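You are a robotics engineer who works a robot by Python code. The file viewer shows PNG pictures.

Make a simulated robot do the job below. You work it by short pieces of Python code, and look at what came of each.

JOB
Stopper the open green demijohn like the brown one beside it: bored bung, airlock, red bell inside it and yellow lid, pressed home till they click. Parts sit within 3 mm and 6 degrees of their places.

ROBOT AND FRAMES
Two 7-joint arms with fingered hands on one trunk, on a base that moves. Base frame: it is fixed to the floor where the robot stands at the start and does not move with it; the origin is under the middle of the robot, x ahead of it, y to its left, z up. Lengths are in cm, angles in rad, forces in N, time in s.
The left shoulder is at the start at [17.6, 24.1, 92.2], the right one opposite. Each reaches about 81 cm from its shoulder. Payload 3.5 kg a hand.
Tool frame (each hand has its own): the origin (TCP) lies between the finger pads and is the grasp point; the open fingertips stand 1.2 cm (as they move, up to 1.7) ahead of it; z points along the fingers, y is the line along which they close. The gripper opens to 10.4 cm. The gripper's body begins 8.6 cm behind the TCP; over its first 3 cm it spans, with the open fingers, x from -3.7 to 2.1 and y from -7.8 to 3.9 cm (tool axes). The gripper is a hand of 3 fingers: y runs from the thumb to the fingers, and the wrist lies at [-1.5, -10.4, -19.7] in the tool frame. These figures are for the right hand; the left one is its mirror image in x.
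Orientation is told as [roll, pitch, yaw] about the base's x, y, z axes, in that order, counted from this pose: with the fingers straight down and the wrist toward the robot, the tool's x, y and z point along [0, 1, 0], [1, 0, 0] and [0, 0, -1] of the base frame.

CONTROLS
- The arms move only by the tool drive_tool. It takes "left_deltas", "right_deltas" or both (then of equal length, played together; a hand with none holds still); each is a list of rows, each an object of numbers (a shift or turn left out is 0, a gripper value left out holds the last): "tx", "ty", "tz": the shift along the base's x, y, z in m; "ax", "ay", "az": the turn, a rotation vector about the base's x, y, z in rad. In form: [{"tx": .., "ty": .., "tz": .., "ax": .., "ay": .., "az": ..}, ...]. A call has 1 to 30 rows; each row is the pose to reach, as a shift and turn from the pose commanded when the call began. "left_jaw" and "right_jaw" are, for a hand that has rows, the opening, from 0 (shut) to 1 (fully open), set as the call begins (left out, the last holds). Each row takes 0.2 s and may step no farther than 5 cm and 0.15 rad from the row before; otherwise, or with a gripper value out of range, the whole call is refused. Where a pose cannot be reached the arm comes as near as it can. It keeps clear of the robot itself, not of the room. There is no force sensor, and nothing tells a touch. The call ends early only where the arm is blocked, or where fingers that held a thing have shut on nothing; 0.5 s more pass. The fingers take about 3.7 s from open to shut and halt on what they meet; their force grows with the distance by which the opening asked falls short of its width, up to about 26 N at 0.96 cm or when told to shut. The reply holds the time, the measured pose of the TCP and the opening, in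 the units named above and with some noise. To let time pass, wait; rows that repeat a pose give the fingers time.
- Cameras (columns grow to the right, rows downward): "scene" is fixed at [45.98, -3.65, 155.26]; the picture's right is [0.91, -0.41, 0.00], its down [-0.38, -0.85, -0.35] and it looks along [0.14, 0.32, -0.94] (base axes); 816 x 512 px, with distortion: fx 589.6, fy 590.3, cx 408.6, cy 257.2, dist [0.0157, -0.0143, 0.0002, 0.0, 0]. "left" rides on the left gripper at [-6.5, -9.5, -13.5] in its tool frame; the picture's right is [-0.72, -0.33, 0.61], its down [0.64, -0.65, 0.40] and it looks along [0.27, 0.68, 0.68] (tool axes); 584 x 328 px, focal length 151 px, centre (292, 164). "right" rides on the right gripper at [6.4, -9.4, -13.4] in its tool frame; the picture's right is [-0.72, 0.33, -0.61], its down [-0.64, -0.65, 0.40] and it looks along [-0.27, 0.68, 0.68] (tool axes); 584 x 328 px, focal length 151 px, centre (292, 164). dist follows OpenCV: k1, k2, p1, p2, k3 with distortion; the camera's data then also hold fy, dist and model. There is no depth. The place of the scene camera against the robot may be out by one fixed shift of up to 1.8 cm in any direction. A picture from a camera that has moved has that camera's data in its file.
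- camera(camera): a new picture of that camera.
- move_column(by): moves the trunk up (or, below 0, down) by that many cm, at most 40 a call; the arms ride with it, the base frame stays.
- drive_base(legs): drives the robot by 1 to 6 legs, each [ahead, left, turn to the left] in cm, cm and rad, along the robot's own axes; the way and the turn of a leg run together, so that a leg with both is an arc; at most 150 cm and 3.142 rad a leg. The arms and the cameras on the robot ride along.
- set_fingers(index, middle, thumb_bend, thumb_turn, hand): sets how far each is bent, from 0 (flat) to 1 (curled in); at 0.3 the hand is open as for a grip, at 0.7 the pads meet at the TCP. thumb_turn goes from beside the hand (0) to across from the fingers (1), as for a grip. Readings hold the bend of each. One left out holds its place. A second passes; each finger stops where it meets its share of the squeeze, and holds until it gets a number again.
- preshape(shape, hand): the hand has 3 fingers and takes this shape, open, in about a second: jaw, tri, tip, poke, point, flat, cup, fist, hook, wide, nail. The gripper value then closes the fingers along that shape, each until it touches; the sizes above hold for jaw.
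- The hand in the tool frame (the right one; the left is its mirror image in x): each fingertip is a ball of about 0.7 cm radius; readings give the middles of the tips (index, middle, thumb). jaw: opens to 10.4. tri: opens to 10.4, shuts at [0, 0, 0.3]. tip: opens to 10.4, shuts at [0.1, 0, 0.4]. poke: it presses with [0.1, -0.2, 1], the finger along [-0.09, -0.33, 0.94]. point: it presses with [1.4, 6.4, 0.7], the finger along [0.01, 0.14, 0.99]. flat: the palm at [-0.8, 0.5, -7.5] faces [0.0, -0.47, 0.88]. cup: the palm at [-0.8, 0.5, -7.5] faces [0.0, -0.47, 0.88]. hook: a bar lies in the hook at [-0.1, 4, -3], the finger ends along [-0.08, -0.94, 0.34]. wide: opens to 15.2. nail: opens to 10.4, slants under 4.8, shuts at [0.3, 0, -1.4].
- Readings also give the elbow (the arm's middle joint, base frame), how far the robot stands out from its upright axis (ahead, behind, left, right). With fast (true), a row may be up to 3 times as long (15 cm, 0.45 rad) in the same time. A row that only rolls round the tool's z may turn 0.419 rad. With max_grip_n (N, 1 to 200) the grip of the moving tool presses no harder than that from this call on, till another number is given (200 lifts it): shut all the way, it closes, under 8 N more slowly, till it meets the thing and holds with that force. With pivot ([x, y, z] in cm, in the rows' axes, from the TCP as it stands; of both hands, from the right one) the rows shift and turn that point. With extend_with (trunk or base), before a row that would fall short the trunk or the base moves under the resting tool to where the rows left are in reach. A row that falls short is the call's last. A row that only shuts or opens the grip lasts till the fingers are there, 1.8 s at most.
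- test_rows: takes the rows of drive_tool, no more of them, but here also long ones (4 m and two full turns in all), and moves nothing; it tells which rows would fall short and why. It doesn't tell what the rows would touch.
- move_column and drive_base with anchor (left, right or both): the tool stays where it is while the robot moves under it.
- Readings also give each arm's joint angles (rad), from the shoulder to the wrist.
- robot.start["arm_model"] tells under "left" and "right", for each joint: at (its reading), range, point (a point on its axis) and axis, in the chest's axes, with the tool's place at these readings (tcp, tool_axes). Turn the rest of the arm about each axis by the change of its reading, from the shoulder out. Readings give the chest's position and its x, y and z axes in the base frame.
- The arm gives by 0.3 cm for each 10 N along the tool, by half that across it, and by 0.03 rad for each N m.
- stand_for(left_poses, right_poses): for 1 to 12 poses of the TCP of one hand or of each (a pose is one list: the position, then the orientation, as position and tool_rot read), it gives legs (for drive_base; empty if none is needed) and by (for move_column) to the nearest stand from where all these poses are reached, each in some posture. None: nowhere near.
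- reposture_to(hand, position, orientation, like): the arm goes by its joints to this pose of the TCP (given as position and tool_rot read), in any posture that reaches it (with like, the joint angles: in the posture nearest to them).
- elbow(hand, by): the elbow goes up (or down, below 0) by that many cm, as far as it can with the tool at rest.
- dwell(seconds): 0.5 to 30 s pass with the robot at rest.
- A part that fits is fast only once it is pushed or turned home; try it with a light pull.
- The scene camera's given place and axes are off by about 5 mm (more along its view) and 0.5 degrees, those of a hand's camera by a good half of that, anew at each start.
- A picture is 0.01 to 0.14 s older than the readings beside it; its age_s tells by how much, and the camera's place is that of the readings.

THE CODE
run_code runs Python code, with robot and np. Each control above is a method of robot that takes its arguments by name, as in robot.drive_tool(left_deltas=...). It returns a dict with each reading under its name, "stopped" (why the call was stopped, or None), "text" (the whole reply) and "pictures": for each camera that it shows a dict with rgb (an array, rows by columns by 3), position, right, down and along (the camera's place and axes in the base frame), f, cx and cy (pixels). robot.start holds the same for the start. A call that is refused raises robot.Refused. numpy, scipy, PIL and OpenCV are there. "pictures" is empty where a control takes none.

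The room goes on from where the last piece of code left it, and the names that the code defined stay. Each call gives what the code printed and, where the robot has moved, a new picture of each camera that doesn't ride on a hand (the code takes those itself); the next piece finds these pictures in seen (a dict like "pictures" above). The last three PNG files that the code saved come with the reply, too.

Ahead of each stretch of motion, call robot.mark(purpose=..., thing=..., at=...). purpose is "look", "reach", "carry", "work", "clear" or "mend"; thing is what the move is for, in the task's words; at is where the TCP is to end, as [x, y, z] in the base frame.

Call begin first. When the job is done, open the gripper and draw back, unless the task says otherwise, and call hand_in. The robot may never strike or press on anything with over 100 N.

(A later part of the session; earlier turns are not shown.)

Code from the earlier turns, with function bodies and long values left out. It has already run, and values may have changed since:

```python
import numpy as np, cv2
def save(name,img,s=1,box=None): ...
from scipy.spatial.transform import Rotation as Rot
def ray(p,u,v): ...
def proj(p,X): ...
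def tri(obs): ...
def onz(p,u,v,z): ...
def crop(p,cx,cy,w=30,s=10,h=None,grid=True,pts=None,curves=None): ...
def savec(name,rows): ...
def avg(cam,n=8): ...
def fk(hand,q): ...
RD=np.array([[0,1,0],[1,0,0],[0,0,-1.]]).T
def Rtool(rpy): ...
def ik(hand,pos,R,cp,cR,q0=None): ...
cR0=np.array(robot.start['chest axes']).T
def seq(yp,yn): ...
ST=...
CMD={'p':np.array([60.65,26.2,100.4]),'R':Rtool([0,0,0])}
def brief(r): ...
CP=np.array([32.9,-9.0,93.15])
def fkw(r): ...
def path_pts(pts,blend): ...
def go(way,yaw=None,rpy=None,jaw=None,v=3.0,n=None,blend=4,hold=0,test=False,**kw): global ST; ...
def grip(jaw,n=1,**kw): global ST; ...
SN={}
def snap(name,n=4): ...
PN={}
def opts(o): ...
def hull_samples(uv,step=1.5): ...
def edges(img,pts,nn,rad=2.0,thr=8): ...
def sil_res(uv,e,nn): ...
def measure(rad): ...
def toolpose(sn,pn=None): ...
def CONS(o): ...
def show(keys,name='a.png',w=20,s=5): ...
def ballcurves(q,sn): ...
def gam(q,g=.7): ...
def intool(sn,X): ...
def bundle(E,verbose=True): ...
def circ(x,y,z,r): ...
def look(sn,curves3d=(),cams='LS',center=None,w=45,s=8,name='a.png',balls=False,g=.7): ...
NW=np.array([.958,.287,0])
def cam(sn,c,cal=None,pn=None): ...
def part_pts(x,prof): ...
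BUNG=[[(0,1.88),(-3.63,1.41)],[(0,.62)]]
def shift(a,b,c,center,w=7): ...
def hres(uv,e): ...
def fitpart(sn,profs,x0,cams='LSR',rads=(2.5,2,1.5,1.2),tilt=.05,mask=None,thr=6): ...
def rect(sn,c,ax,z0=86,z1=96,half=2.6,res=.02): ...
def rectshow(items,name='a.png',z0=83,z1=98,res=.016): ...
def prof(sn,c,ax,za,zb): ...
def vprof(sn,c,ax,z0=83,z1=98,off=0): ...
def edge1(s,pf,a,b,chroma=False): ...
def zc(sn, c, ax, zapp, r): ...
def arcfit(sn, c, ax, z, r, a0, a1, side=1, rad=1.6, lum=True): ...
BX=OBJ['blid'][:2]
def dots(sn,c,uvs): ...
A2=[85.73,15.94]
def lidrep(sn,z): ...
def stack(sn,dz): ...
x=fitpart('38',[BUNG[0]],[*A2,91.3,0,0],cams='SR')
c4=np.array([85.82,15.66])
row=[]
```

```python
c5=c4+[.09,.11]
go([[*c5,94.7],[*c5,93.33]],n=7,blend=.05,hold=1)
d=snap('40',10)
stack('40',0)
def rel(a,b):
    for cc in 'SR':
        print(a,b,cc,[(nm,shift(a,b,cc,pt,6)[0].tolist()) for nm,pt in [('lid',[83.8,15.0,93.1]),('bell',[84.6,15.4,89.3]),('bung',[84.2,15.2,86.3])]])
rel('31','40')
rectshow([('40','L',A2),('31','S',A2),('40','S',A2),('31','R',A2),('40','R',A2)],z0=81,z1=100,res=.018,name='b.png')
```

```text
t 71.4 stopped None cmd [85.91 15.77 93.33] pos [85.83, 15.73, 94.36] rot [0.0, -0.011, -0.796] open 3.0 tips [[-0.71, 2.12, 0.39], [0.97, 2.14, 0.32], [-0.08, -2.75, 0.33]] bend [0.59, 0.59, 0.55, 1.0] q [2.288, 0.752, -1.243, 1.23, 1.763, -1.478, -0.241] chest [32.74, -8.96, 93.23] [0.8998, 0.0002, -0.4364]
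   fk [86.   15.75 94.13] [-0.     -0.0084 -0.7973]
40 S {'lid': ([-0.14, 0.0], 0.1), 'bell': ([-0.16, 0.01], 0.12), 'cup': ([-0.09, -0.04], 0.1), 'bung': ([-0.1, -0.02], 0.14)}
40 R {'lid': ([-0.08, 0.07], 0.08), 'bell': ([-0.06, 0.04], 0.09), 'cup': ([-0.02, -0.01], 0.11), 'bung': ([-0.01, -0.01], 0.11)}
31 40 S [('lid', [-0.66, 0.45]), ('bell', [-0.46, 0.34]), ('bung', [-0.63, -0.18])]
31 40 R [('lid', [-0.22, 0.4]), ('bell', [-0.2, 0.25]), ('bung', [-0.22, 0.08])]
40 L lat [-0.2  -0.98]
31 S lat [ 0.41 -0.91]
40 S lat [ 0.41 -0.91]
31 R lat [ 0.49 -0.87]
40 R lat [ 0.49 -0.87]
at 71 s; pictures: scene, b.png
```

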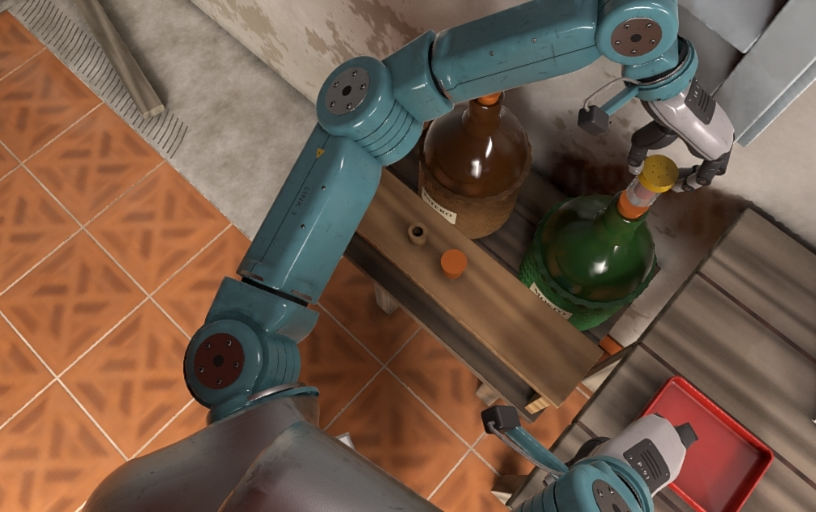

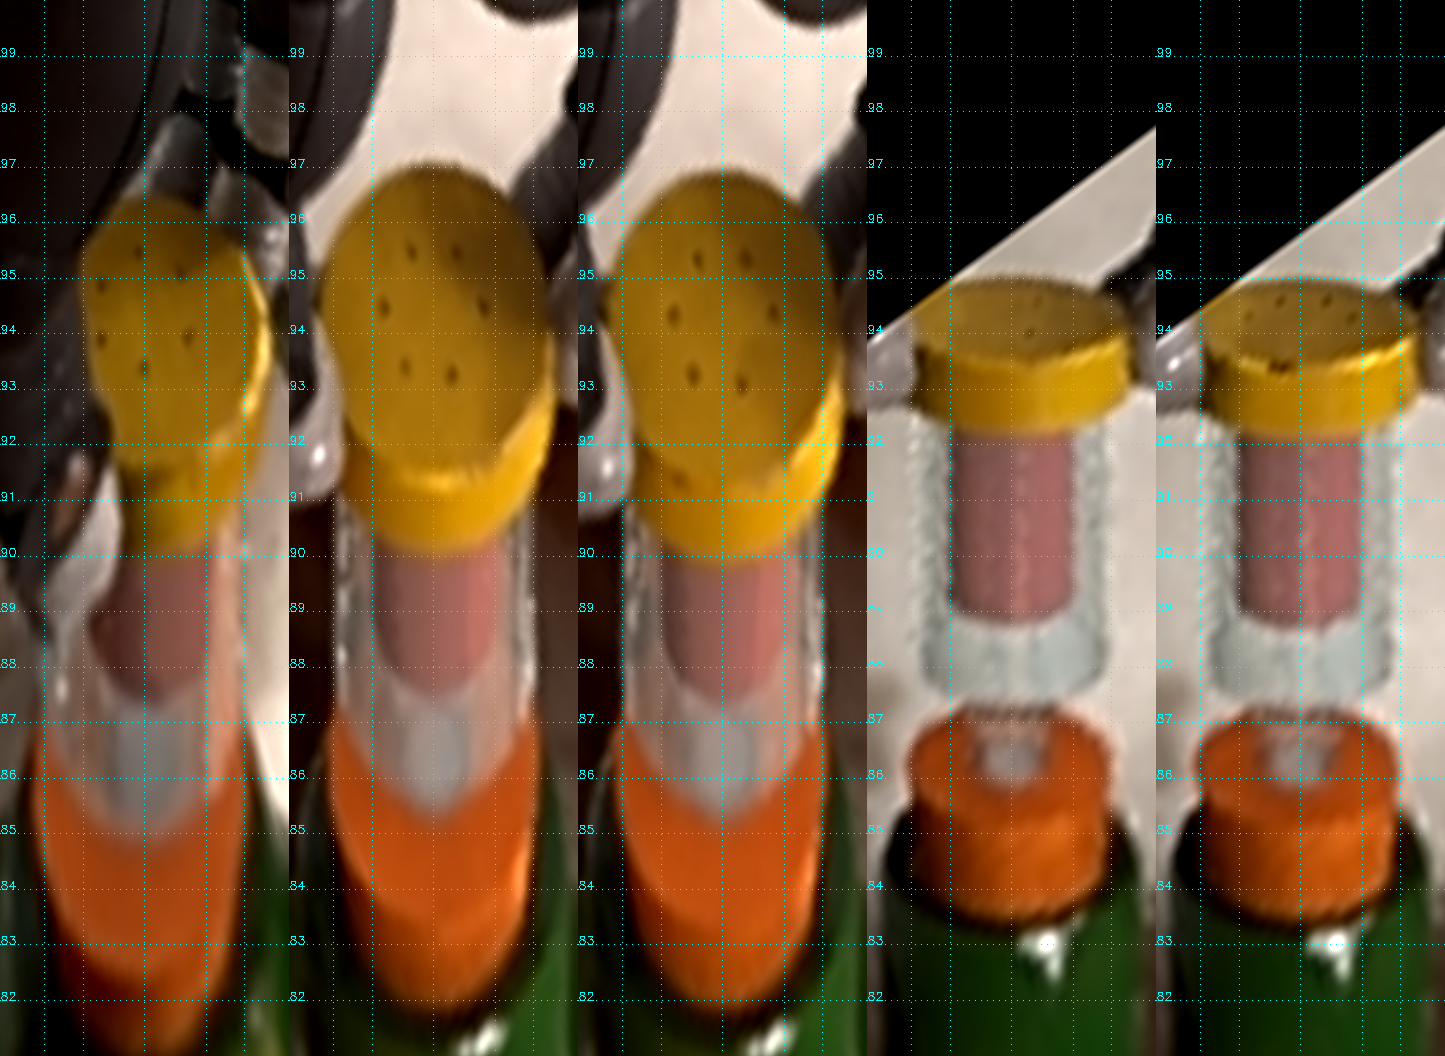

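```python
def bungpos(sn):
    out=[]
    for cc in 'SR':
        im,s,z,lat=rect(sn,cc,A2,81,88,half=2.4,res=.02)
        # lateral centre from the orange outline low on the bung
        o=(im[...,0]-im[...,1])/(im.sum(2)+30)
        zz=(z>(83.0 if cc=='S' else 85.3))&(z<(85.3 if cc=='S' else 86.6));pf=o[zz].mean(0);pf=np.clip((pf-pf[[0,-1]].max())/(np.percentile(pf,70)-pf[[0,-1]].max()),0,1)
        k=np.where(pf>.5)[0];l=np.interp(.5,pf[k[0]-1:k[0]+1],s[k[0]-1:k[0]+1]);r_=np.interp(.5,pf[k[-1]:k[-1]+2][::-1],s[k[-1]:k[-1]+2][::-1])
        out.append(round((l+r_)/2,3))
    return out
for sn in ['6','7','8','9','10','11','14','15','16','17','18','19','20','22','23','24','25','26','28','29','30','31','35','36','40']:
    try:
        a=arcfit(sn,'S',A2,88.3,1.81,25,60) if int(sn)>16 else None
        b_=arcfit(sn,'R',A2,86.3,1.86,55,88,side=-1,lum=False)
        print(sn,bungpos(sn),'S cup',a,'R bung far',b_)
    except Exception as e: print(sn,e)
```

```text
6 [np.float64(0.296), np.float64(0.201)] S cup None R bung far ([86.42, 0.07], 25, 0.11)
7 [np.float64(0.253), np.float64(0.143)] S cup None R bung far ([86.4, 0.07], 21, 0.19)
8 [np.float64(0.228), np.float64(0.091)] S cup None R bung far ([86.39, -0.05], 23, 0.08)
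9 [np.float64(0.226), np.float64(0.107)] S cup None R bung far ([86.4, 0.03], 26, 0.1)
10 [np.float64(0.03), np.float64(-0.068)] S cup None R bung far ([86.28, -0.08], 28, 0.1)
11 [np.float64(0.018), np.float64(-0.065)] S cup None R bung far ([86.28, -0.08], 28, 0.1)
14 [np.float64(0.018), np.float64(-0.055)] S cup None R bung far ([86.29, -0.06], 28, 0.08)
15 [np.float64(0.025), np.float64(-0.047)] S cup None R bung far ([86.3, -0.06], 28, 0.07)
16 [np.float64(0.022), np.float64(-0.065)] S cup None R bung far ([86.25, -0.08], 28, 0.07)
17 [np.float64(0.024), np.float64(-0.028)] S cup ([88.36, 0.02], 27, 0.11) R bung far ([86.28, -0.03], 28, 0.1)
18 [np.float64(0.022), np.float64(-0.07)] S cup ([88.36, 0.01], 28, 0.1) R bung far ([86.28, -0.08], 28, 0.1)
19 [np.float64(0.027), np.float64(-0.06)] S cup ([88.37, 0.01], 28, 0.1) R bung far ([86.28, -0.08], 28, 0.1)
20 [np.float64(0.02), np.float64(-0.056)] S cup ([88.38, 0.01], 26, 0.11) R bung far ([86.28, -0.08], 28, 0.1)
22 [np.float64(0.018), np.float64(-0.058)] S cup ([88.37, -0.01], 26, 0.1) R bung far ([86.28, -0.08], 28, 0.09)
23 [np.float64(0.015), np.float64(-0.047)] S cup ([88.37, 0.0], 27, 0.09) R bung far ([86.27, -0.07], 28, 0.01)
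24 [np.float64(0.018), np.float64(-0.055)] S cup ([88.37, 0.01], 28, 0.1) R bung far ([86.27, -0.08], 28, 0.1)
25 [np.float64(0.02), np.float64(-0.056)] S cup ([88.36, 0.01], 27, 0.09) R bung far ([86.28, -0.07], 28, 0.02)
26 [np.float64(0.018), np.float64(-0.039)] S cup ([88.36, 0.01], 27, 0.09) R bung far ([86.26, -0.04], 28, 0.0)
28 [np.float64(0.022), np.float64(-0.047)] S cup ([88.36, 0.01], 27, 0.09) R bung far ([86.29, -0.07], 28, 0.09)
29 [np.float64(0.021), np.float64(-0.051)] S cup ([88.36, 0.01], 27, 0.12) R bung far ([86.27, -0.07], 28, 0.1)
30 [np.float64(0.022), np.float64(-0.049)] S cup ([88.36, 0.01], 28, 0.09) R bung far ([86.28, -0.07], 28, 0.09)
31 [np.float64(0.022), np.float64(-0.037)] S cup ([88.35, 0.0], 28, 0.1) R bung far ([86.29, -0.04], 28, 0.09)
35 [np.float64(0.052), np.float64(-0.008)] S cup ([88.27, 0.03], 28, 0.15) R bung far ([86.3, 0.0], 28, 0.1)
36 [np.float64(0.007), np.float64(-0.049)] S cup ([88.37, 0.03], 28, 0.12) R bung far ([86.43, -0.07], 28, 0.1)
40 [np.float64(-0.011), np.float64(-0.065)] S cup ([88.27, -0.03], 28, 0.1) R bung far ([86.27, -0.08], 28, 0.1)
at 71 s; pictures: none, as the robot has not moved
```

```python
robot.mark(purpose='work',thing='yellow lid',at=[85.82,15.73,94.7])
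go([[85.82,15.73,94.55]],n=6)
d=snap('41',10)
def still(sn):
    print(sn,bungpos(sn),'S cup',arcfit(sn,'S',A2,88.3,1.81,25,60),'S lid',arcfit(sn,'S',A2,93.05,2.14,3,45),'R bung far',arcfit(sn,'R',A2,86.3,1.86,55,88,side=-1,lum=False))
still('40');still('41');rel('40','41')
```

```text
t 72.8 stopped None cmd [85.82 15.73 94.55] pos [85.71, 15.63, 94.51] rot [-0.003, -0.001, -0.801] open 2.98 tips [[-0.63, 2.07, 0.46], [1.14, 2.19, 0.31], [-0.08, -2.75, 0.33]] bend [0.59, 0.59, 0.55, 1.0] q [2.297, 0.744, -1.239, 1.22, 1.763, -1.496, -0.239] chest [32.9, -9.06, 93.15] [0.8989, -0.0001, -0.4382]
   fk [85.81 15.71 94.56] [-0.0017 -0.0013 -0.7982]
40 [np.float64(-0.011), np.float64(-0.065)] S cup ([88.27, -0.03], 28, 0.1) S lid ([92.98, 0.02], 27, 0.1) R bung far ([86.27, -0.08], 28, 0.1)
41 [np.float64(-0.01), np.float64(-0.101)] S cup ([88.26, -0.06], 28, 0.1) S lid ([92.96, -0.04], 26, 0.05) R bung far ([86.24, -0.09], 28, 0.1)
40 41 S [('lid', [-0.43, -0.21]), ('bell', [-0.15, -0.07]), ('bung', [-0.07, 0.03])]
40 41 R [('lid', [-0.47, -0.14]), ('bell', [-0.39, -0.06]), ('bung', [-0.24, 0.01])]
at 73 s; pictures: scene
```

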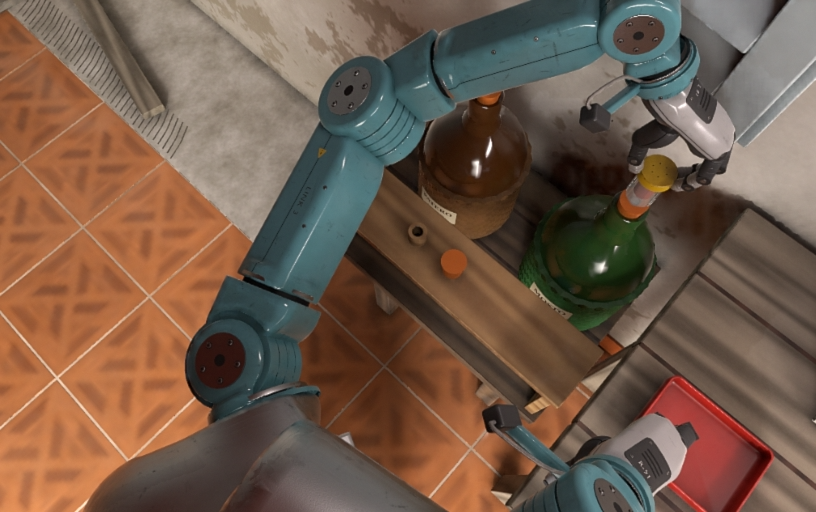

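```python
go([[85.83,15.67,94.86]],n=3)
d=snap('42',10)
still('42');rel('41','42');rel('40','42')
```

```text
t 73.6 stopped None cmd [85.83 15.67 94.86] pos [85.9, 15.7, 94.86] rot [-0.003, -0.001, -0.801] open 2.98 tips [[-0.63, 2.07, 0.46], [1.05, 2.27, 0.4], [-0.08, -2.75, 0.33]] bend [0.59, 0.59, 0.55, 1.0] q [2.3, 0.74, -1.237, 1.213, 1.765, -1.503, -0.241] chest [32.89, -9.06, 93.16] [0.899, -0.0001, -0.4381]
   fk [85.76 15.69 94.73] [-0.0041  0.0006 -0.8002]
42 [np.float64(-0.029), np.float64(-0.1)] S cup ([88.48, -0.07], 28, 0.13) S lid ([93.19, -0.07], 25, 0.09) R bung far ([86.45, -0.12], 28, 0.0)
41 42 S [('lid', [0.68, -0.8]), ('bell', [0.56, -0.84]), ('bung', [0.01, -0.61])]
41 42 R [('lid', [0.51, -1.41]), ('bell', [0.35, -1.28]), ('bung', [0.16, -1.06])]
40 42 S [('lid', [0.48, -0.84]), ('bell', [0.38, -0.94]), ('bung', [-0.08, -0.61])]
40 42 R [('lid', [0.03, -1.55]), ('bell', [0.01, -1.31]), ('bung', [-0.04, -0.98])]
at 74 s; pictures: scene
```

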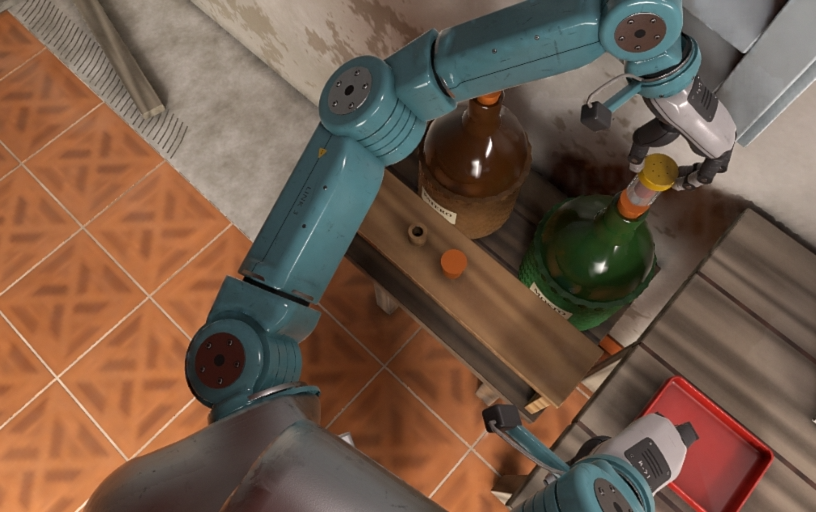

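```python
YW=.5;TH_=np.radians(47)
Rz_=Rot.from_euler('z',YW).as_matrix()
# lean the hand toward tool +x (rotation about the closing axis), slight pitch so thumb and index stand level
Rg=Rz_@Rot.from_euler('y',.06).as_matrix()@Rot.from_euler('x',-TH_).as_matrix()@RD
rpy_g=Rot.from_matrix(Rg@RD.T).as_euler('xyz');print(rpy_g,'wrist',Rg@[1.5,-10.4,-19.7],'index',Rg@[-.6,2.5,.38],'thumb',Rg@[0,-2.5,.3])
PIN=np.array([-.3,0,.33]);G=np.array([85.76,15.96,85.85])
pg=G-Rg@PIN;lean=Rz_@[0,1,0]
pre=pg+lean*5+[0,0,1.5];print(pg,pre)
def handpts(op=3.9):
    P_=[]
    for x in (-.6,1.1):
        for y,z in [(op,.4),(op+.6,-1.5),(op+1.2,-3),(3.8,-5),(3,-6.5)]:P_.append([x,y,z,.9])
    for y,z,r in [(-op,.3,.8),(-op-.4,-1.8,1),(-op-.3,-4,1.2),(-3.6,-6.5,1.7),(-3.5,-8.5,1.8)]:P_.append([-.3,y,z,r])
    for x in (-.6,2.2):
        for y,z in [(2.4,-8),(0,-9.5),(-3,-11.5),(-6,-13)]:P_.append([x,y,z,1.6])
    P_+=[[1.5,-8,-14.5,4.5],[1.5,-10.4,-19.7,6.5],[1.5,-14,-18,6],[-6.5,-9.5,-13.5,2.5]]
    return np.array(P_)
def clear(p,R,op=3.9):
    H=handpts(op);W=p+H[:,:3]@R.T;r=H[:,3]
    def cyl(ax,z0,z1,rad):
        dr=np.linalg.norm(W[:,:2]-ax,axis=1)-rad;dz=np.maximum(z0-W[:,2],W[:,2]-z1)
        return (np.where((dr>0)&(dz>0),np.hypot(dr,dz),np.maximum(dr,dz))-r).min()
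    dn=92.8-W@NW;dz=96.3-W[:,2]
    sh=(np.where((dn>0)&(dz>0),np.hypot(dn,dz),np.maximum(dn,dz))-r).min()
    return np.round([cyl(G[:2],93.1,94.45,2.15),cyl(G[:2],84,93.1,1.85),cyl(G[:2],70,84.75,2.45),cyl(BX,70,94.5,2.4),sh],1)
p0=np.array([85.88,15.72,94.68]);R0_=CMD['R'];rv=Rot.from_matrix(Rg@R0_.T).as_rotvec();print(np.linalg.norm(rv))
wayA=[[84.6,14.9,97.6],[77.5,17,97],pre+lean*2+[-1.5,0,2.5],pre]
pp=path_pts([p0,*wayA],3);s=np.r_[0,np.cumsum(np.linalg.norm(np.diff(pp,axis=0),axis=1))];q=np.array(ST['left_joint angles'])
print('lid cup neck brown shutter')
for u in np.linspace(0,1,21):
    p=np.array([np.interp(u*s[-1],s,pp[:,k]) for k in range(3)]);R=Rot.from_rotvec(rv*u).as_matrix()@R0_
    q,e,el=ik('left',p,R,CP,cR0,q);print(round(u,2),p.round(1),clear(p,R),q.round(2),round(e,2),el.round())
for u in np.linspace(0,1,6):
    p=pre+(pg-pre)*u;print(p.round(1),clear(p,Rg))
print('closed',clear(pg,Rg,2.5))
go(wayA,rpy=rpy_g,blend=3,test=True)
```

```text
[-0.82030475  0.06        0.5       ] wrist [-15.85900549   8.9193354   12.93976046] index [2.52888213 0.59857303 0.02941955] thumb [-2.09558629 -1.39483594 -0.05432132]
[85.54649949 16.35151716 85.85564318] [83.14937179 20.73942997 87.35564318]
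1.5267993223260297
lid cup neck brown shutter
0.0 [85.9 15.7 94.7] [ 0.7  1.4  8.8 14.7  1.4] [ 2.32  0.74 -1.28  1.21  1.79 -1.48 -0.25] 0.0 [ 57.  33. 100.]
0.05 [85.5 15.4 95.6] [ 1.1  2.2  9.8 15.2  1.6] [ 2.33  0.76 -1.27  1.24  1.79 -1.47 -0.16] 0.0 [ 57.  34. 100.]
0.1 [85.  15.2 96.6] [ 1.5  2.8 10.7 15.8  2. ] [ 2.34  0.78 -1.25  1.27  1.78 -1.47 -0.07] 0.0 [ 57.  34. 100.]
0.15 [84.1 15.2 97.2] [ 1.7  3.1 11.2 16.   2.7] [ 2.33  0.82 -1.23  1.33  1.77 -1.46  0.04] 0.0 [ 56.  35. 100.]
0.2 [83.  15.4 97.4] [ 1.8  3.1 11.5 15.9  3.5] [ 2.32  0.86 -1.2   1.41  1.77 -1.45  0.14] 0.0 [55. 36. 99.]
0.25 [81.9 15.7 97.4] [ 1.8  3.1 11.5 15.8  4.3] [ 2.3   0.92 -1.17  1.49  1.76 -1.43  0.24] 0.0 [54. 37. 99.]
0.3 [80.9 16.  97.3] [ 1.7  3.  11.4 15.6  5. ] [ 2.28  0.97 -1.15  1.56  1.75 -1.42  0.34] 0.0 [53. 38. 98.]
0.35 [79.9 16.3 97.2] [ 1.6  2.9 11.3 15.2  5.7] [ 2.25  1.02 -1.12  1.63  1.74 -1.4   0.44] 0.0 [52. 39. 98.]
0.4 [78.9 16.8 96.9] [ 1.3  2.7 10.9 14.6  6.3] [ 2.23  1.07 -1.09  1.7   1.73 -1.38  0.53] 0.0 [51. 40. 97.]
0.45 [78.3 17.4 96.3] [ 1.2  2.5 10.4 13.7  6.6] [ 2.19  1.13 -1.07  1.76  1.72 -1.36  0.6 ] 0.0 [49. 41. 96.]
0.5 [78.3 18.2 95.5] [ 1.3  2.2  9.6 12.6  6.4] [ 2.15  1.17 -1.05  1.8   1.7  -1.32  0.67] 0.0 [48. 42. 95.]
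0.55 [78.6 18.8 94.6] [ 0.9  1.8  8.8 11.5  5.9] [ 2.11  1.21 -1.04  1.83  1.68 -1.28  0.73] 0.0 [48. 42. 95.]
0.6 [78.9 19.4 93.8] [ 1.   1.5  8.1 10.4  5.3] [ 2.06  1.24 -1.03  1.85  1.66 -1.24  0.79] 0.0 [47. 43. 94.]
0.65 [79.3 20.1 93. ] [1.4 1.7 7.4 9.3 4.9] [ 2.02  1.27 -1.02  1.87  1.63 -1.2   0.86] 0.0 [46. 43. 94.]
0.7 [79.6 20.7 92.2] [2.  2.2 6.9 8.3 4.7] [ 1.98  1.3  -1.01  1.88  1.61 -1.16  0.93] 0.0 [45. 43. 93.]
0.75 [80.  21.3 91.4] [2.9 2.9 6.5 7.3 4.4] [ 1.94  1.32 -1.01  1.9   1.58 -1.12  1.  ] 0.0 [45. 44. 93.]
0.8 [80.5 21.7 90.5] [3.8 3.4 6.1 6.4 4.4] [ 1.9   1.34 -1.01  1.92  1.54 -1.08  1.08] 0.0 [44. 44. 93.]
0.85 [81.1 21.9 89.6] [4.6 3.8 5.5 5.9 4.6] [ 1.87  1.35 -1.01  1.93  1.5  -1.04  1.17] 0.0 [44. 44. 92.]
0.9 [81.8 21.7 88.8] [5.2 3.8 4.9 5.7 4.8] [ 1.84  1.35 -1.02  1.95  1.44 -1.02  1.28] 0.0 [44. 44. 92.]
0.95 [82.5 21.2 88.1] [5.6 3.6 4.2 5.9 4.7] [ 1.82  1.34 -1.03  1.97  1.37 -1.    1.4 ] 0.0 [44. 44. 92.]
1.0 [83.1 20.7 87.4] [5.9 3.4 3.6 5.8 4.9] [ 1.8   1.32 -1.03  1.99  1.3  -0.99  1.53] 0.0 [45. 44. 91.]
[83.1 20.7 87.4] [5.9 3.4 3.6 5.8 4.9]
[83.6 19.9 87.1] [5.5 2.7 2.8 5.9 4.9]
[84.1 19.  86.8] [4.9 2.  2.1 6.2 4.9]
[84.6 18.1 86.5] [4.2 1.5 1.5 6.5 4.9]
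[85.1 17.2 86.2] [3.4 1.2 0.9 6.8 4.9]
[85.5 16.4 85.9] [2.8 1.2 0.6 7.2 5. ]
closed [ 2.8 -0.2 -0.8  7.2  5. ]
every row is in reach
left fingertips at the last pose, as now bent (base frame): [[85.3, 21.2, 87.4], [84.8, 22.2, 86.2], [80.8, 19.2, 87.4]]
at 74 s; pictures: scene
```

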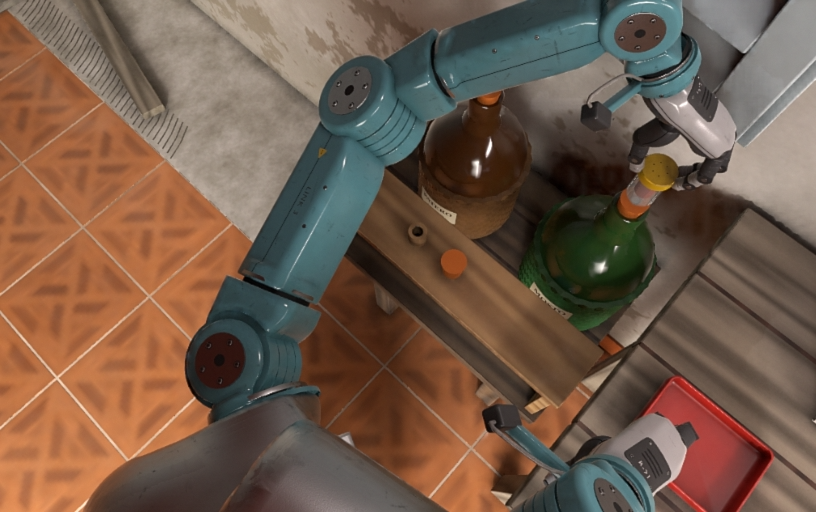

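```python
robot.mark(purpose='mend',thing='bored bung',at=[85.88,15.72,94.7])
go([[85.85,15.69,100.6]],n=5)
d=snap('43',6)
x=fitpart('43',[BUNG[0]],[*A2,92.3,0,0],cams='SR');bt=part_pts(x,[(-3.63,1)]).mean(0);print(x.round(3),'bottom',bt)
if np.linalg.norm(bt[:2]-G[:2])<.25:
    go([[85.88,15.72,94.68]],n=8)
    d=snap('44',10);still('44');stack('44',0)
```

```text
t 74.9 stopped None cmd [ 85.85  15.69 100.6 ] pos [85.74, 15.65, 100.68] rot [-0.004, 0.001, -0.801] open 2.98 tips [[-0.63, 2.07, 0.46], [1.05, 2.27, 0.4], [-0.08, -2.75, 0.33]] bend [0.59, 0.59, 0.55, 1.0] q [2.417, 0.621, -1.21, 0.99, 1.758, -1.628, -0.298] chest [32.88, -9.05, 93.16] [0.899, -0.0001, -0.4379]
   fk [ 85.83  15.65 100.51] [-0.0033  0.0028 -0.7988]
[85.551 15.947 92.357 -0.01   0.034] bottom [85.42776315 15.91071637 88.72914231]
at 75 s; pictures: scene
```

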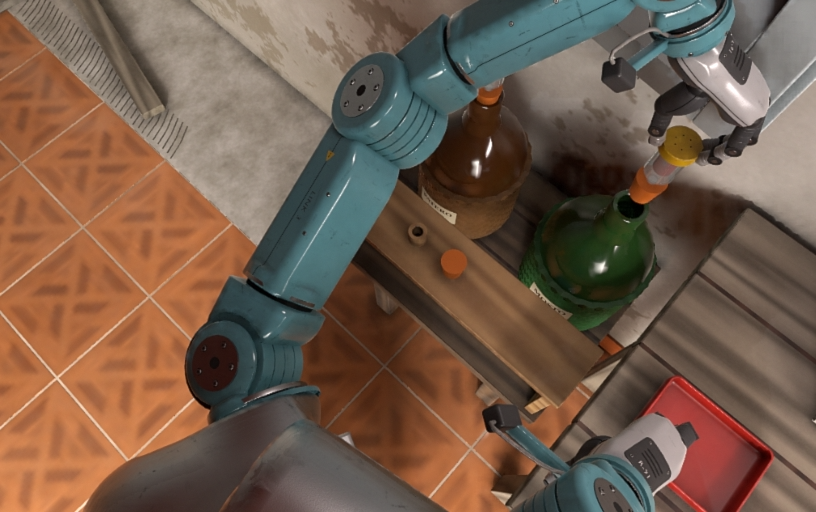

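```python
go([[86.05,15.73,98],[86.05,15.73,96.2],[85.92,15.73,94.68]],n=9,blend=.6)
d=snap('44',10);still('44');stack('44',0)
rectshow([('44','L',A2),('31','S',A2),('44','S',A2),('31','R',A2),('44','R',A2)],z0=81,z1=100,res=.018,name='b.png')
```

```text
t 76.9 stopped None cmd [85.92 15.73 94.68] pos [85.95, 15.89, 94.75] rot [-0.003, -0.001, -0.799] open 2.98 tips [[-0.63, 2.07, 0.46], [1.05, 2.27, 0.4], [-0.08, -2.75, 0.33]] bend [0.59, 0.59, 0.55, 1.0] q [2.306, 0.738, -1.246, 1.204, 1.766, -1.499, -0.246] chest [32.91, -9.05, 93.12] [0.8987, -0.0001, -0.4386]
   fk [85.95 15.82 94.79] [-0.0008 -0.0001 -0.7966]
44 [np.float64(-0.012), np.float64(-0.103)] S cup ([88.55, -0.05], 28, 0.07) S lid ([93.42, -0.07], 24, 0.06) R bung far ([86.43, -0.12], 28, 0.08)
44 S {'lid': ([0.3, -0.09], 0.07), 'bell': ([0.21, -0.04], 0.1), 'cup': ([0.19, -0.06], 0.07), 'bung': ([0.18, -0.04], 0.11)}
44 R {'lid': ([0.2, -0.04], 0.09), 'bell': ([0.18, -0.05], 0.01), 'cup': ([-0.08, 0.31], 0.89), 'bung': ([0.19, -0.06], 0.19)}
44 L lat [-0.2  -0.98]
31 S lat [ 0.41 -0.91]
44 S lat [ 0.41 -0.91]
31 R lat [ 0.49 -0.87]
44 R lat [ 0.49 -0.87]
at 77 s; pictures: scene, b.png
```

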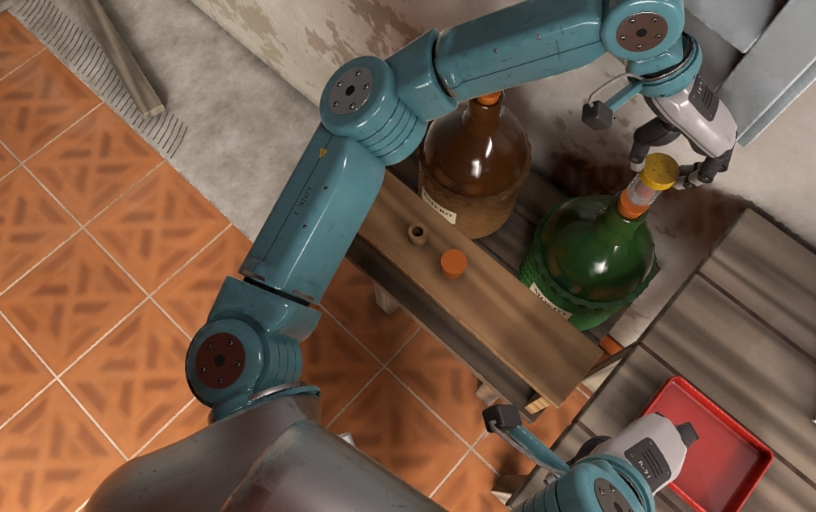

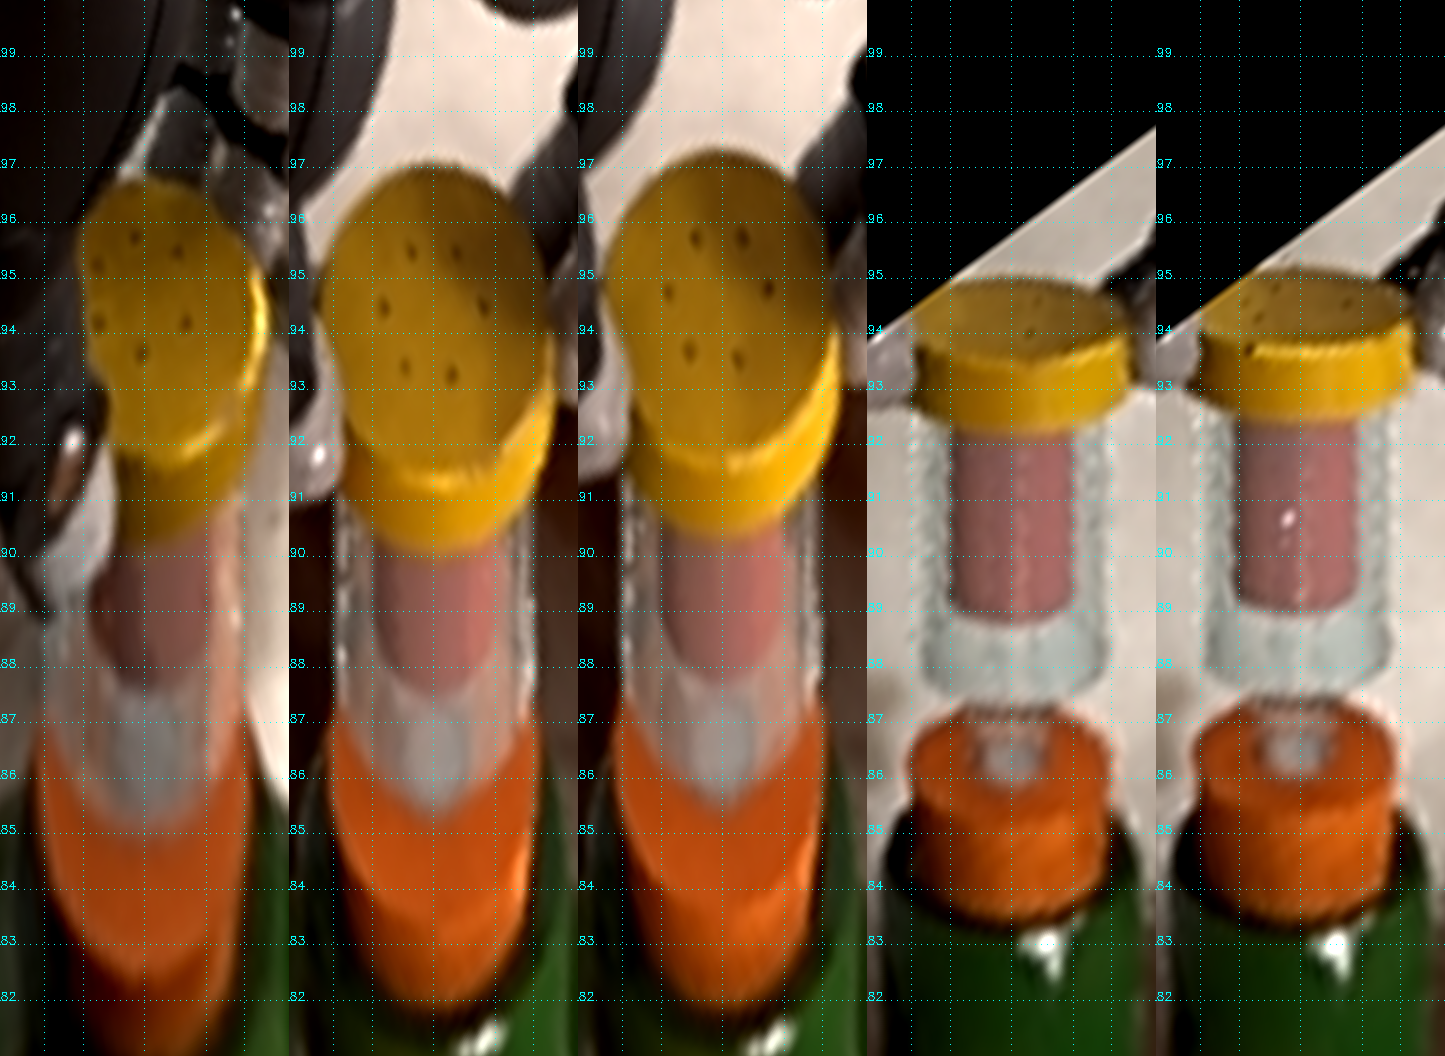

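```python
go([[85.89,15.65,94.53]],n=1,hold=4,jaw=.6)
d=snap('45',10);still('45');stack('45',0)
rectshow([('45','L',A2),('31','S',A2),('45','S',A2),('31','R',A2),('45','R',A2)],z0=81,z1=100,res=.018,name='b.png')
```

```text
t 78.4 stopped None cmd [85.89 15.65 94.53] pos [85.91, 15.7, 94.58] rot [-0.003, 0.001, -0.801] open 6.4 tips [[-0.6, 3.87, 0.37], [1.15, 3.81, 0.42], [0.05, -4.07, 0.33]] bend [0.46, 0.46, 0.45, 0.99] q [2.302, 0.738, -1.246, 1.211, 1.766, -1.497, -0.243] chest [32.9, -9.05, 93.12] [0.8987, -0.0001, -0.4385]
   fk [85.89 15.63 94.59] [-0.0016  0.002  -0.7999]
45 [np.float64(-0.004), np.float64(-0.097)] S cup ([88.48, -0.06], 27, 0.2) S lid ([93.24, -0.05], 28, 0.1) R bung far ([86.41, -0.11], 28, 0.09)
45 S {'lid': ([0.12, -0.07], 0.1), 'bell': ([0.07, -0.04], 0.1), 'cup': ([0.12, -0.07], 0.2), 'bung': ([0.08, -0.01], 0.12)}
45 R {'lid': ([0.11, -0.05], 0.09), 'bell': ([0.1, -0.03], 0.01), 'cup': ([0.08, -0.01], 0.21), 'bung': ([0.11, -0.09], 0.1)}
45 L lat [-0.2  -0.98]
31 S lat [ 0.41 -0.91]
45 S lat [ 0.41 -0.91]
31 R lat [ 0.49 -0.87]
45 R lat [ 0.49 -0.87]
at 78 s; pictures: scene, b.png
```

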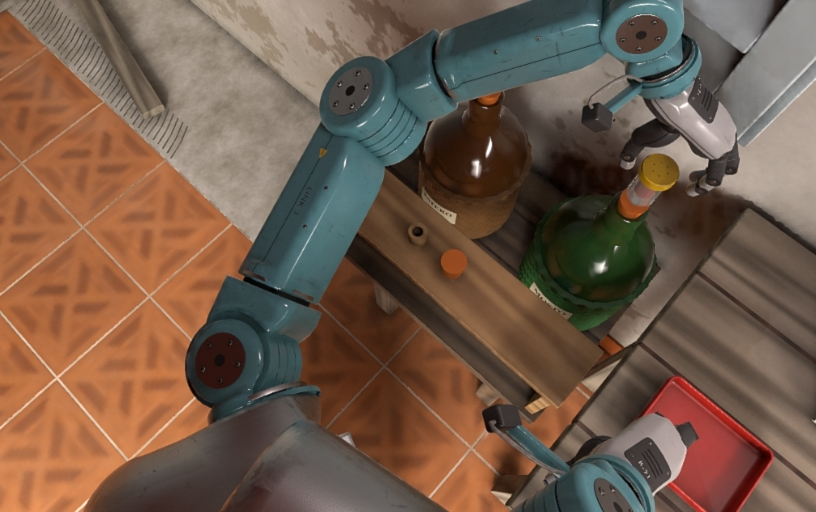

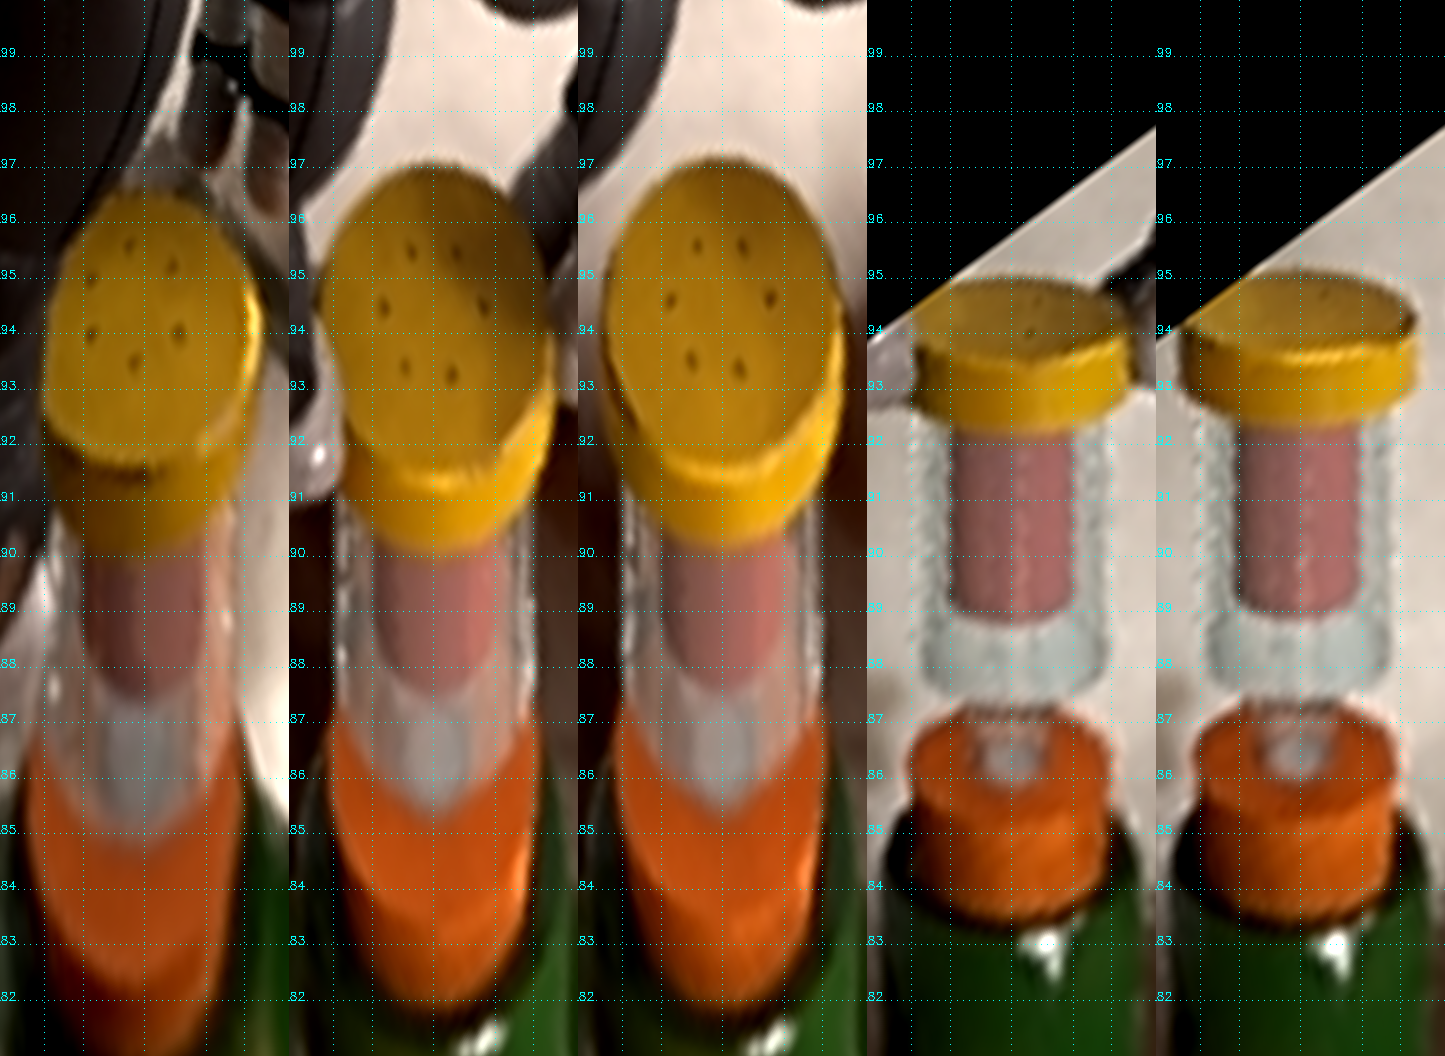

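```python
robot.mark(purpose='mend',thing='bored bung',at=[float(v) for v in pg])
p0=CMD['p'];pre=pg+lean*3.5+[0,0,1.0]
wayA=[[85.2,15.1,98.4],[76.3,17.3,98],pre+lean*3.5+[-2,0,2.5],pre]
pp=path_pts([p0,*wayA],3);s=np.r_[0,np.cumsum(np.linalg.norm(np.diff(pp,axis=0),axis=1))]
cl=np.array([clear(np.array([np.interp(u*s[-1],s,pp[:,k]) for k in range(3)]),Rot.from_rotvec(rv*u).as_matrix()@R0_) for u in np.linspace(0,1,21)]);print(cl.T)
if cl[2:].min()>1.2:
    go(wayA,rpy=rpy_g,blend=3,n=19)
    d=snap('46',8);print(ST['left_elbow']);stack('46',.1)
    look('46',[circ(*G[:2],86.45,1.87)],cams='LSR',center=G+[0,1,2],w=48,s=7,balls=True);save('l.png',d['L']['rgb'],2)
```

```text
[[ 0.7  1.   2.   2.5  2.6  2.6  2.6  2.5  2.7  2.7  2.5  1.9  1.8  2.   2.6  3.4  4.3  4.8  5.2  5.4  5.2]
 [ 1.3  2.2  3.3  3.9  4.   4.   3.9  3.9  4.   3.9  3.5  2.9  2.3  2.3  2.8  3.2  3.5  3.4  3.   2.6  2.3]
 [ 8.7 10.  11.2 12.1 12.3 12.3 12.3 12.2 12.  11.5 10.5  9.5  8.5  7.6  6.9  6.3  5.6  4.7  3.9  3.1  2.4]
 [14.6 15.4 16.2 16.6 16.6 16.5 16.2 15.9 15.5 14.7 13.4 12.  10.7  9.4  8.1  6.9  6.2  5.9  6.   5.9  6. ]
 [ 1.4  1.4  1.6  2.3  3.3  4.3  5.2  6.2  7.1  7.7  7.4  6.7  6.1  5.5  5.2  5.   5.   5.2  4.9  4.8  4.9]]
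t 82.6 stopped None cmd [83.87 19.42 86.86] pos [83.86, 19.43, 86.93] rot [-0.821, 0.061, 0.5] open 6.36 tips [[-0.6, 3.87, 0.37], [1.15, 3.81, 0.42], [0.02, -3.9, 0.26]] bend [0.46, 0.46, 0.45, 0.99] q [1.993, 1.302, -1.285, 1.986, 1.269, -0.935, 1.593] chest [32.78, -8.93, 93.3] [0.8998, -0.0001, -0.4363]
   fk [83.84 19.39 86.53] [-0.8185  0.0618  0.4992]
[45.39, 43.47, 92.96]
46 S {'lid': ([0.12, -0.06], 0.1), 'bell': ([0.08, -0.03], 0.08), 'cup': ([0.12, -0.07], 0.2), 'bung': ([-0.11, 0.17], 0.34)}
46 R {'lid': ([0.12, -0.05], 0.09), 'bell': ([0.11, -0.02], 0.05), 'cup': ([0.13, -0.01], 0.19), 'bung': ([0.13, -0.08], 0.1)}
at 83 s; pictures: scene, a.png, l.png
```

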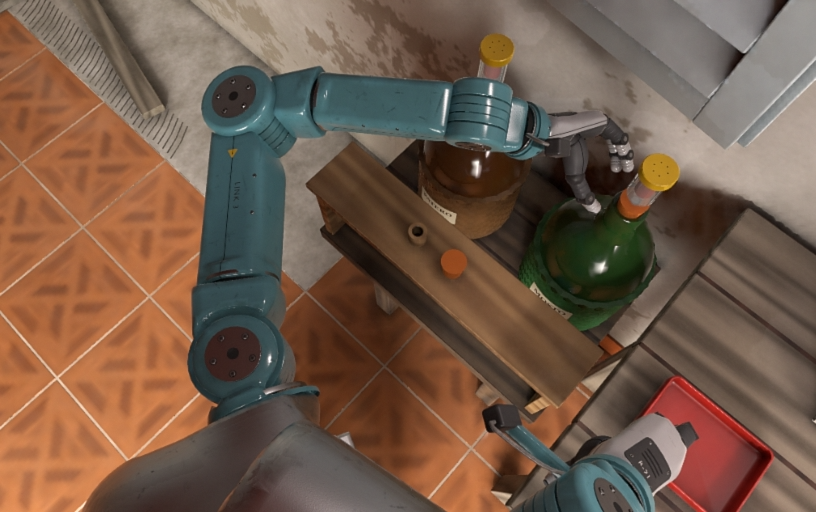

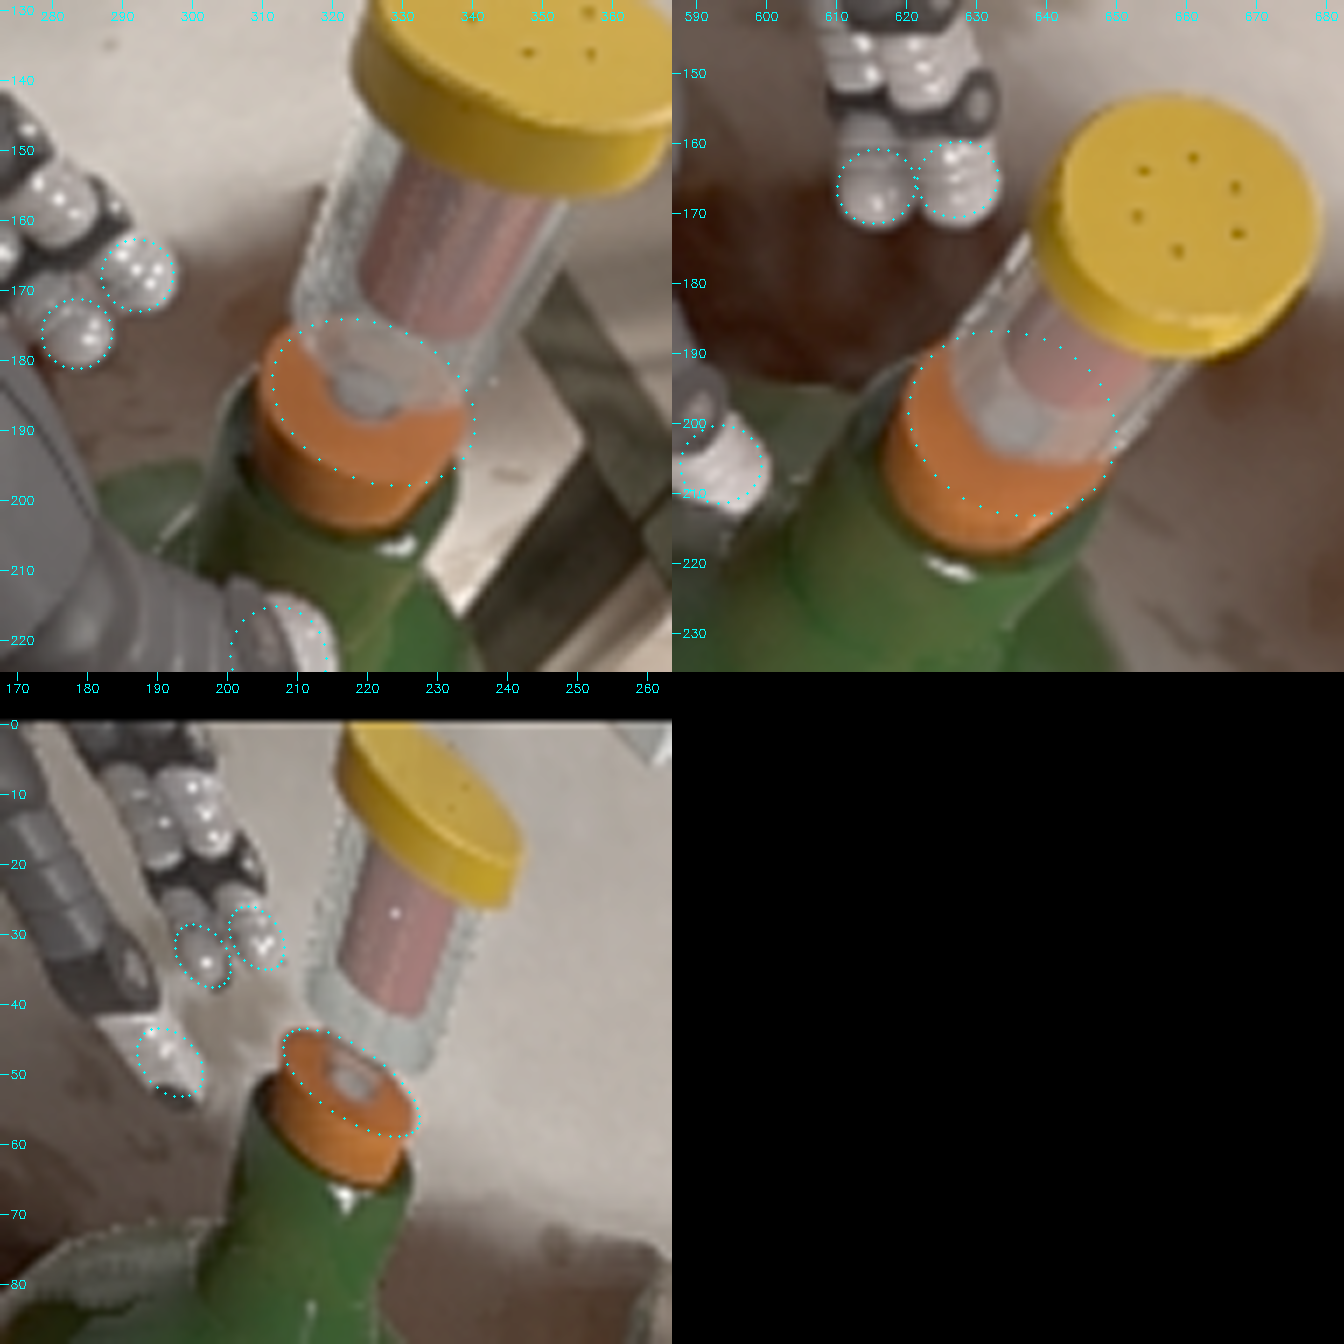

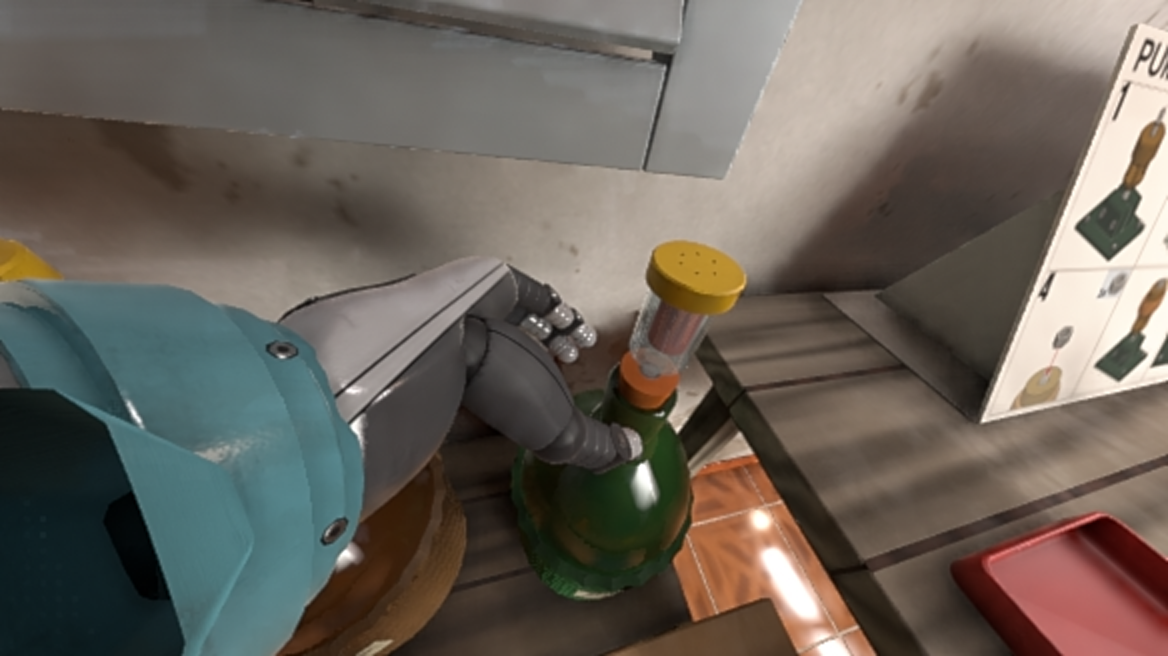

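```python
print(toolpose('46')[0]-CMD['p'])
def fixL(sn,dz=.1):
    # shift this picture's hand pose sideways to the view so the stack lands where it is seen
    PN[(sn,'L')]=np.zeros(6)
    for it in range(3):
        q=cam(sn,'L');v=np.array(A2)-q['position'][:2];D=np.linalg.norm(v);v/=D;lat=np.r_[v[1],-v[0],0]
        a=arcfit(sn,'L',A2,84.68,1.7,3,70,rad=2.5,lum=False);print('  neck arc',a)
        el=np.arctan2(q['position'][2]-84.7,D);up=np.r_[v*np.sin(el),np.cos(el)]
        dw=-(a[0][1]*lat+(a[0][0]-84.68)*np.cos(el)*up)
        PN[(sn,'L')][:3]+=np.array([q['right'],q['down'],q['along']])@dw
    print('tool-cmd',(toolpose(sn)[0]-SN[sn]['p']).round(2))
fixL('46')
off=toolpose('46')[0]-CMD['p'];off=np.clip(off,-.25,.25)
go([pg-off*.7],n=5)
d=snap('47',8);fixL('47')
p,Rt=toolpose('47')
for t in ST['left_fingertips']:
    w=p+Rt@t;print('tip: along closing, along lean, z',(Rz_.T@(w-[*G[:2],0])).round(2))
look('47',[circ(*G[:2],86.45,1.87)],cams='LSR',center=G+[0,0,1],w=40,s=8,balls=True)
```

```text
[-0.11788474 -0.02162009 -0.3020199 ]
  neck arc ([84.66, -0.2], 22, 0.08)
  neck arc ([84.69, 0.01], 20, 0.12)
  neck arc ([84.68, -0.01], 22, 0.09)
tool-cmd [-0.18 -0.21 -0.3 ]
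t 84.1 stopped None cmd [85.67 16.5  86.03] pos [85.65, 16.49, 85.98] rot [-0.821, 0.061, 0.5] open 6.36 tips [[-0.6, 3.87, 0.37], [1.15, 3.81, 0.42], [0.02, -3.9, 0.26]] bend [0.46, 0.46, 0.45, 0.99] q [2.033, 1.204, -1.36, 1.958, 1.187, -0.932, 1.688] chest [32.88, -8.97, 93.25] [0.8994, -0.0001, -0.4372]
   fk [85.66 16.54 85.76] [-0.8178  0.0623  0.5001]
  neck arc ([84.71, -0.2], 27, 0.25)
  neck arc ([84.69, 0.0], 28, 0.25)
  neck arc ([84.67, 0.0], 28, 0.21)
tool-cmd [-0.11 -0.2  -0.18]
tip: along closing, along lean, z [ 3.86 -0.29 85.82]
tip: along closing, along lean, z [ 3.73  0.86 84.51]
tip: along closing, along lean, z [-3.91  0.21 85.89]
at 84 s; pictures: scene, a.png
```

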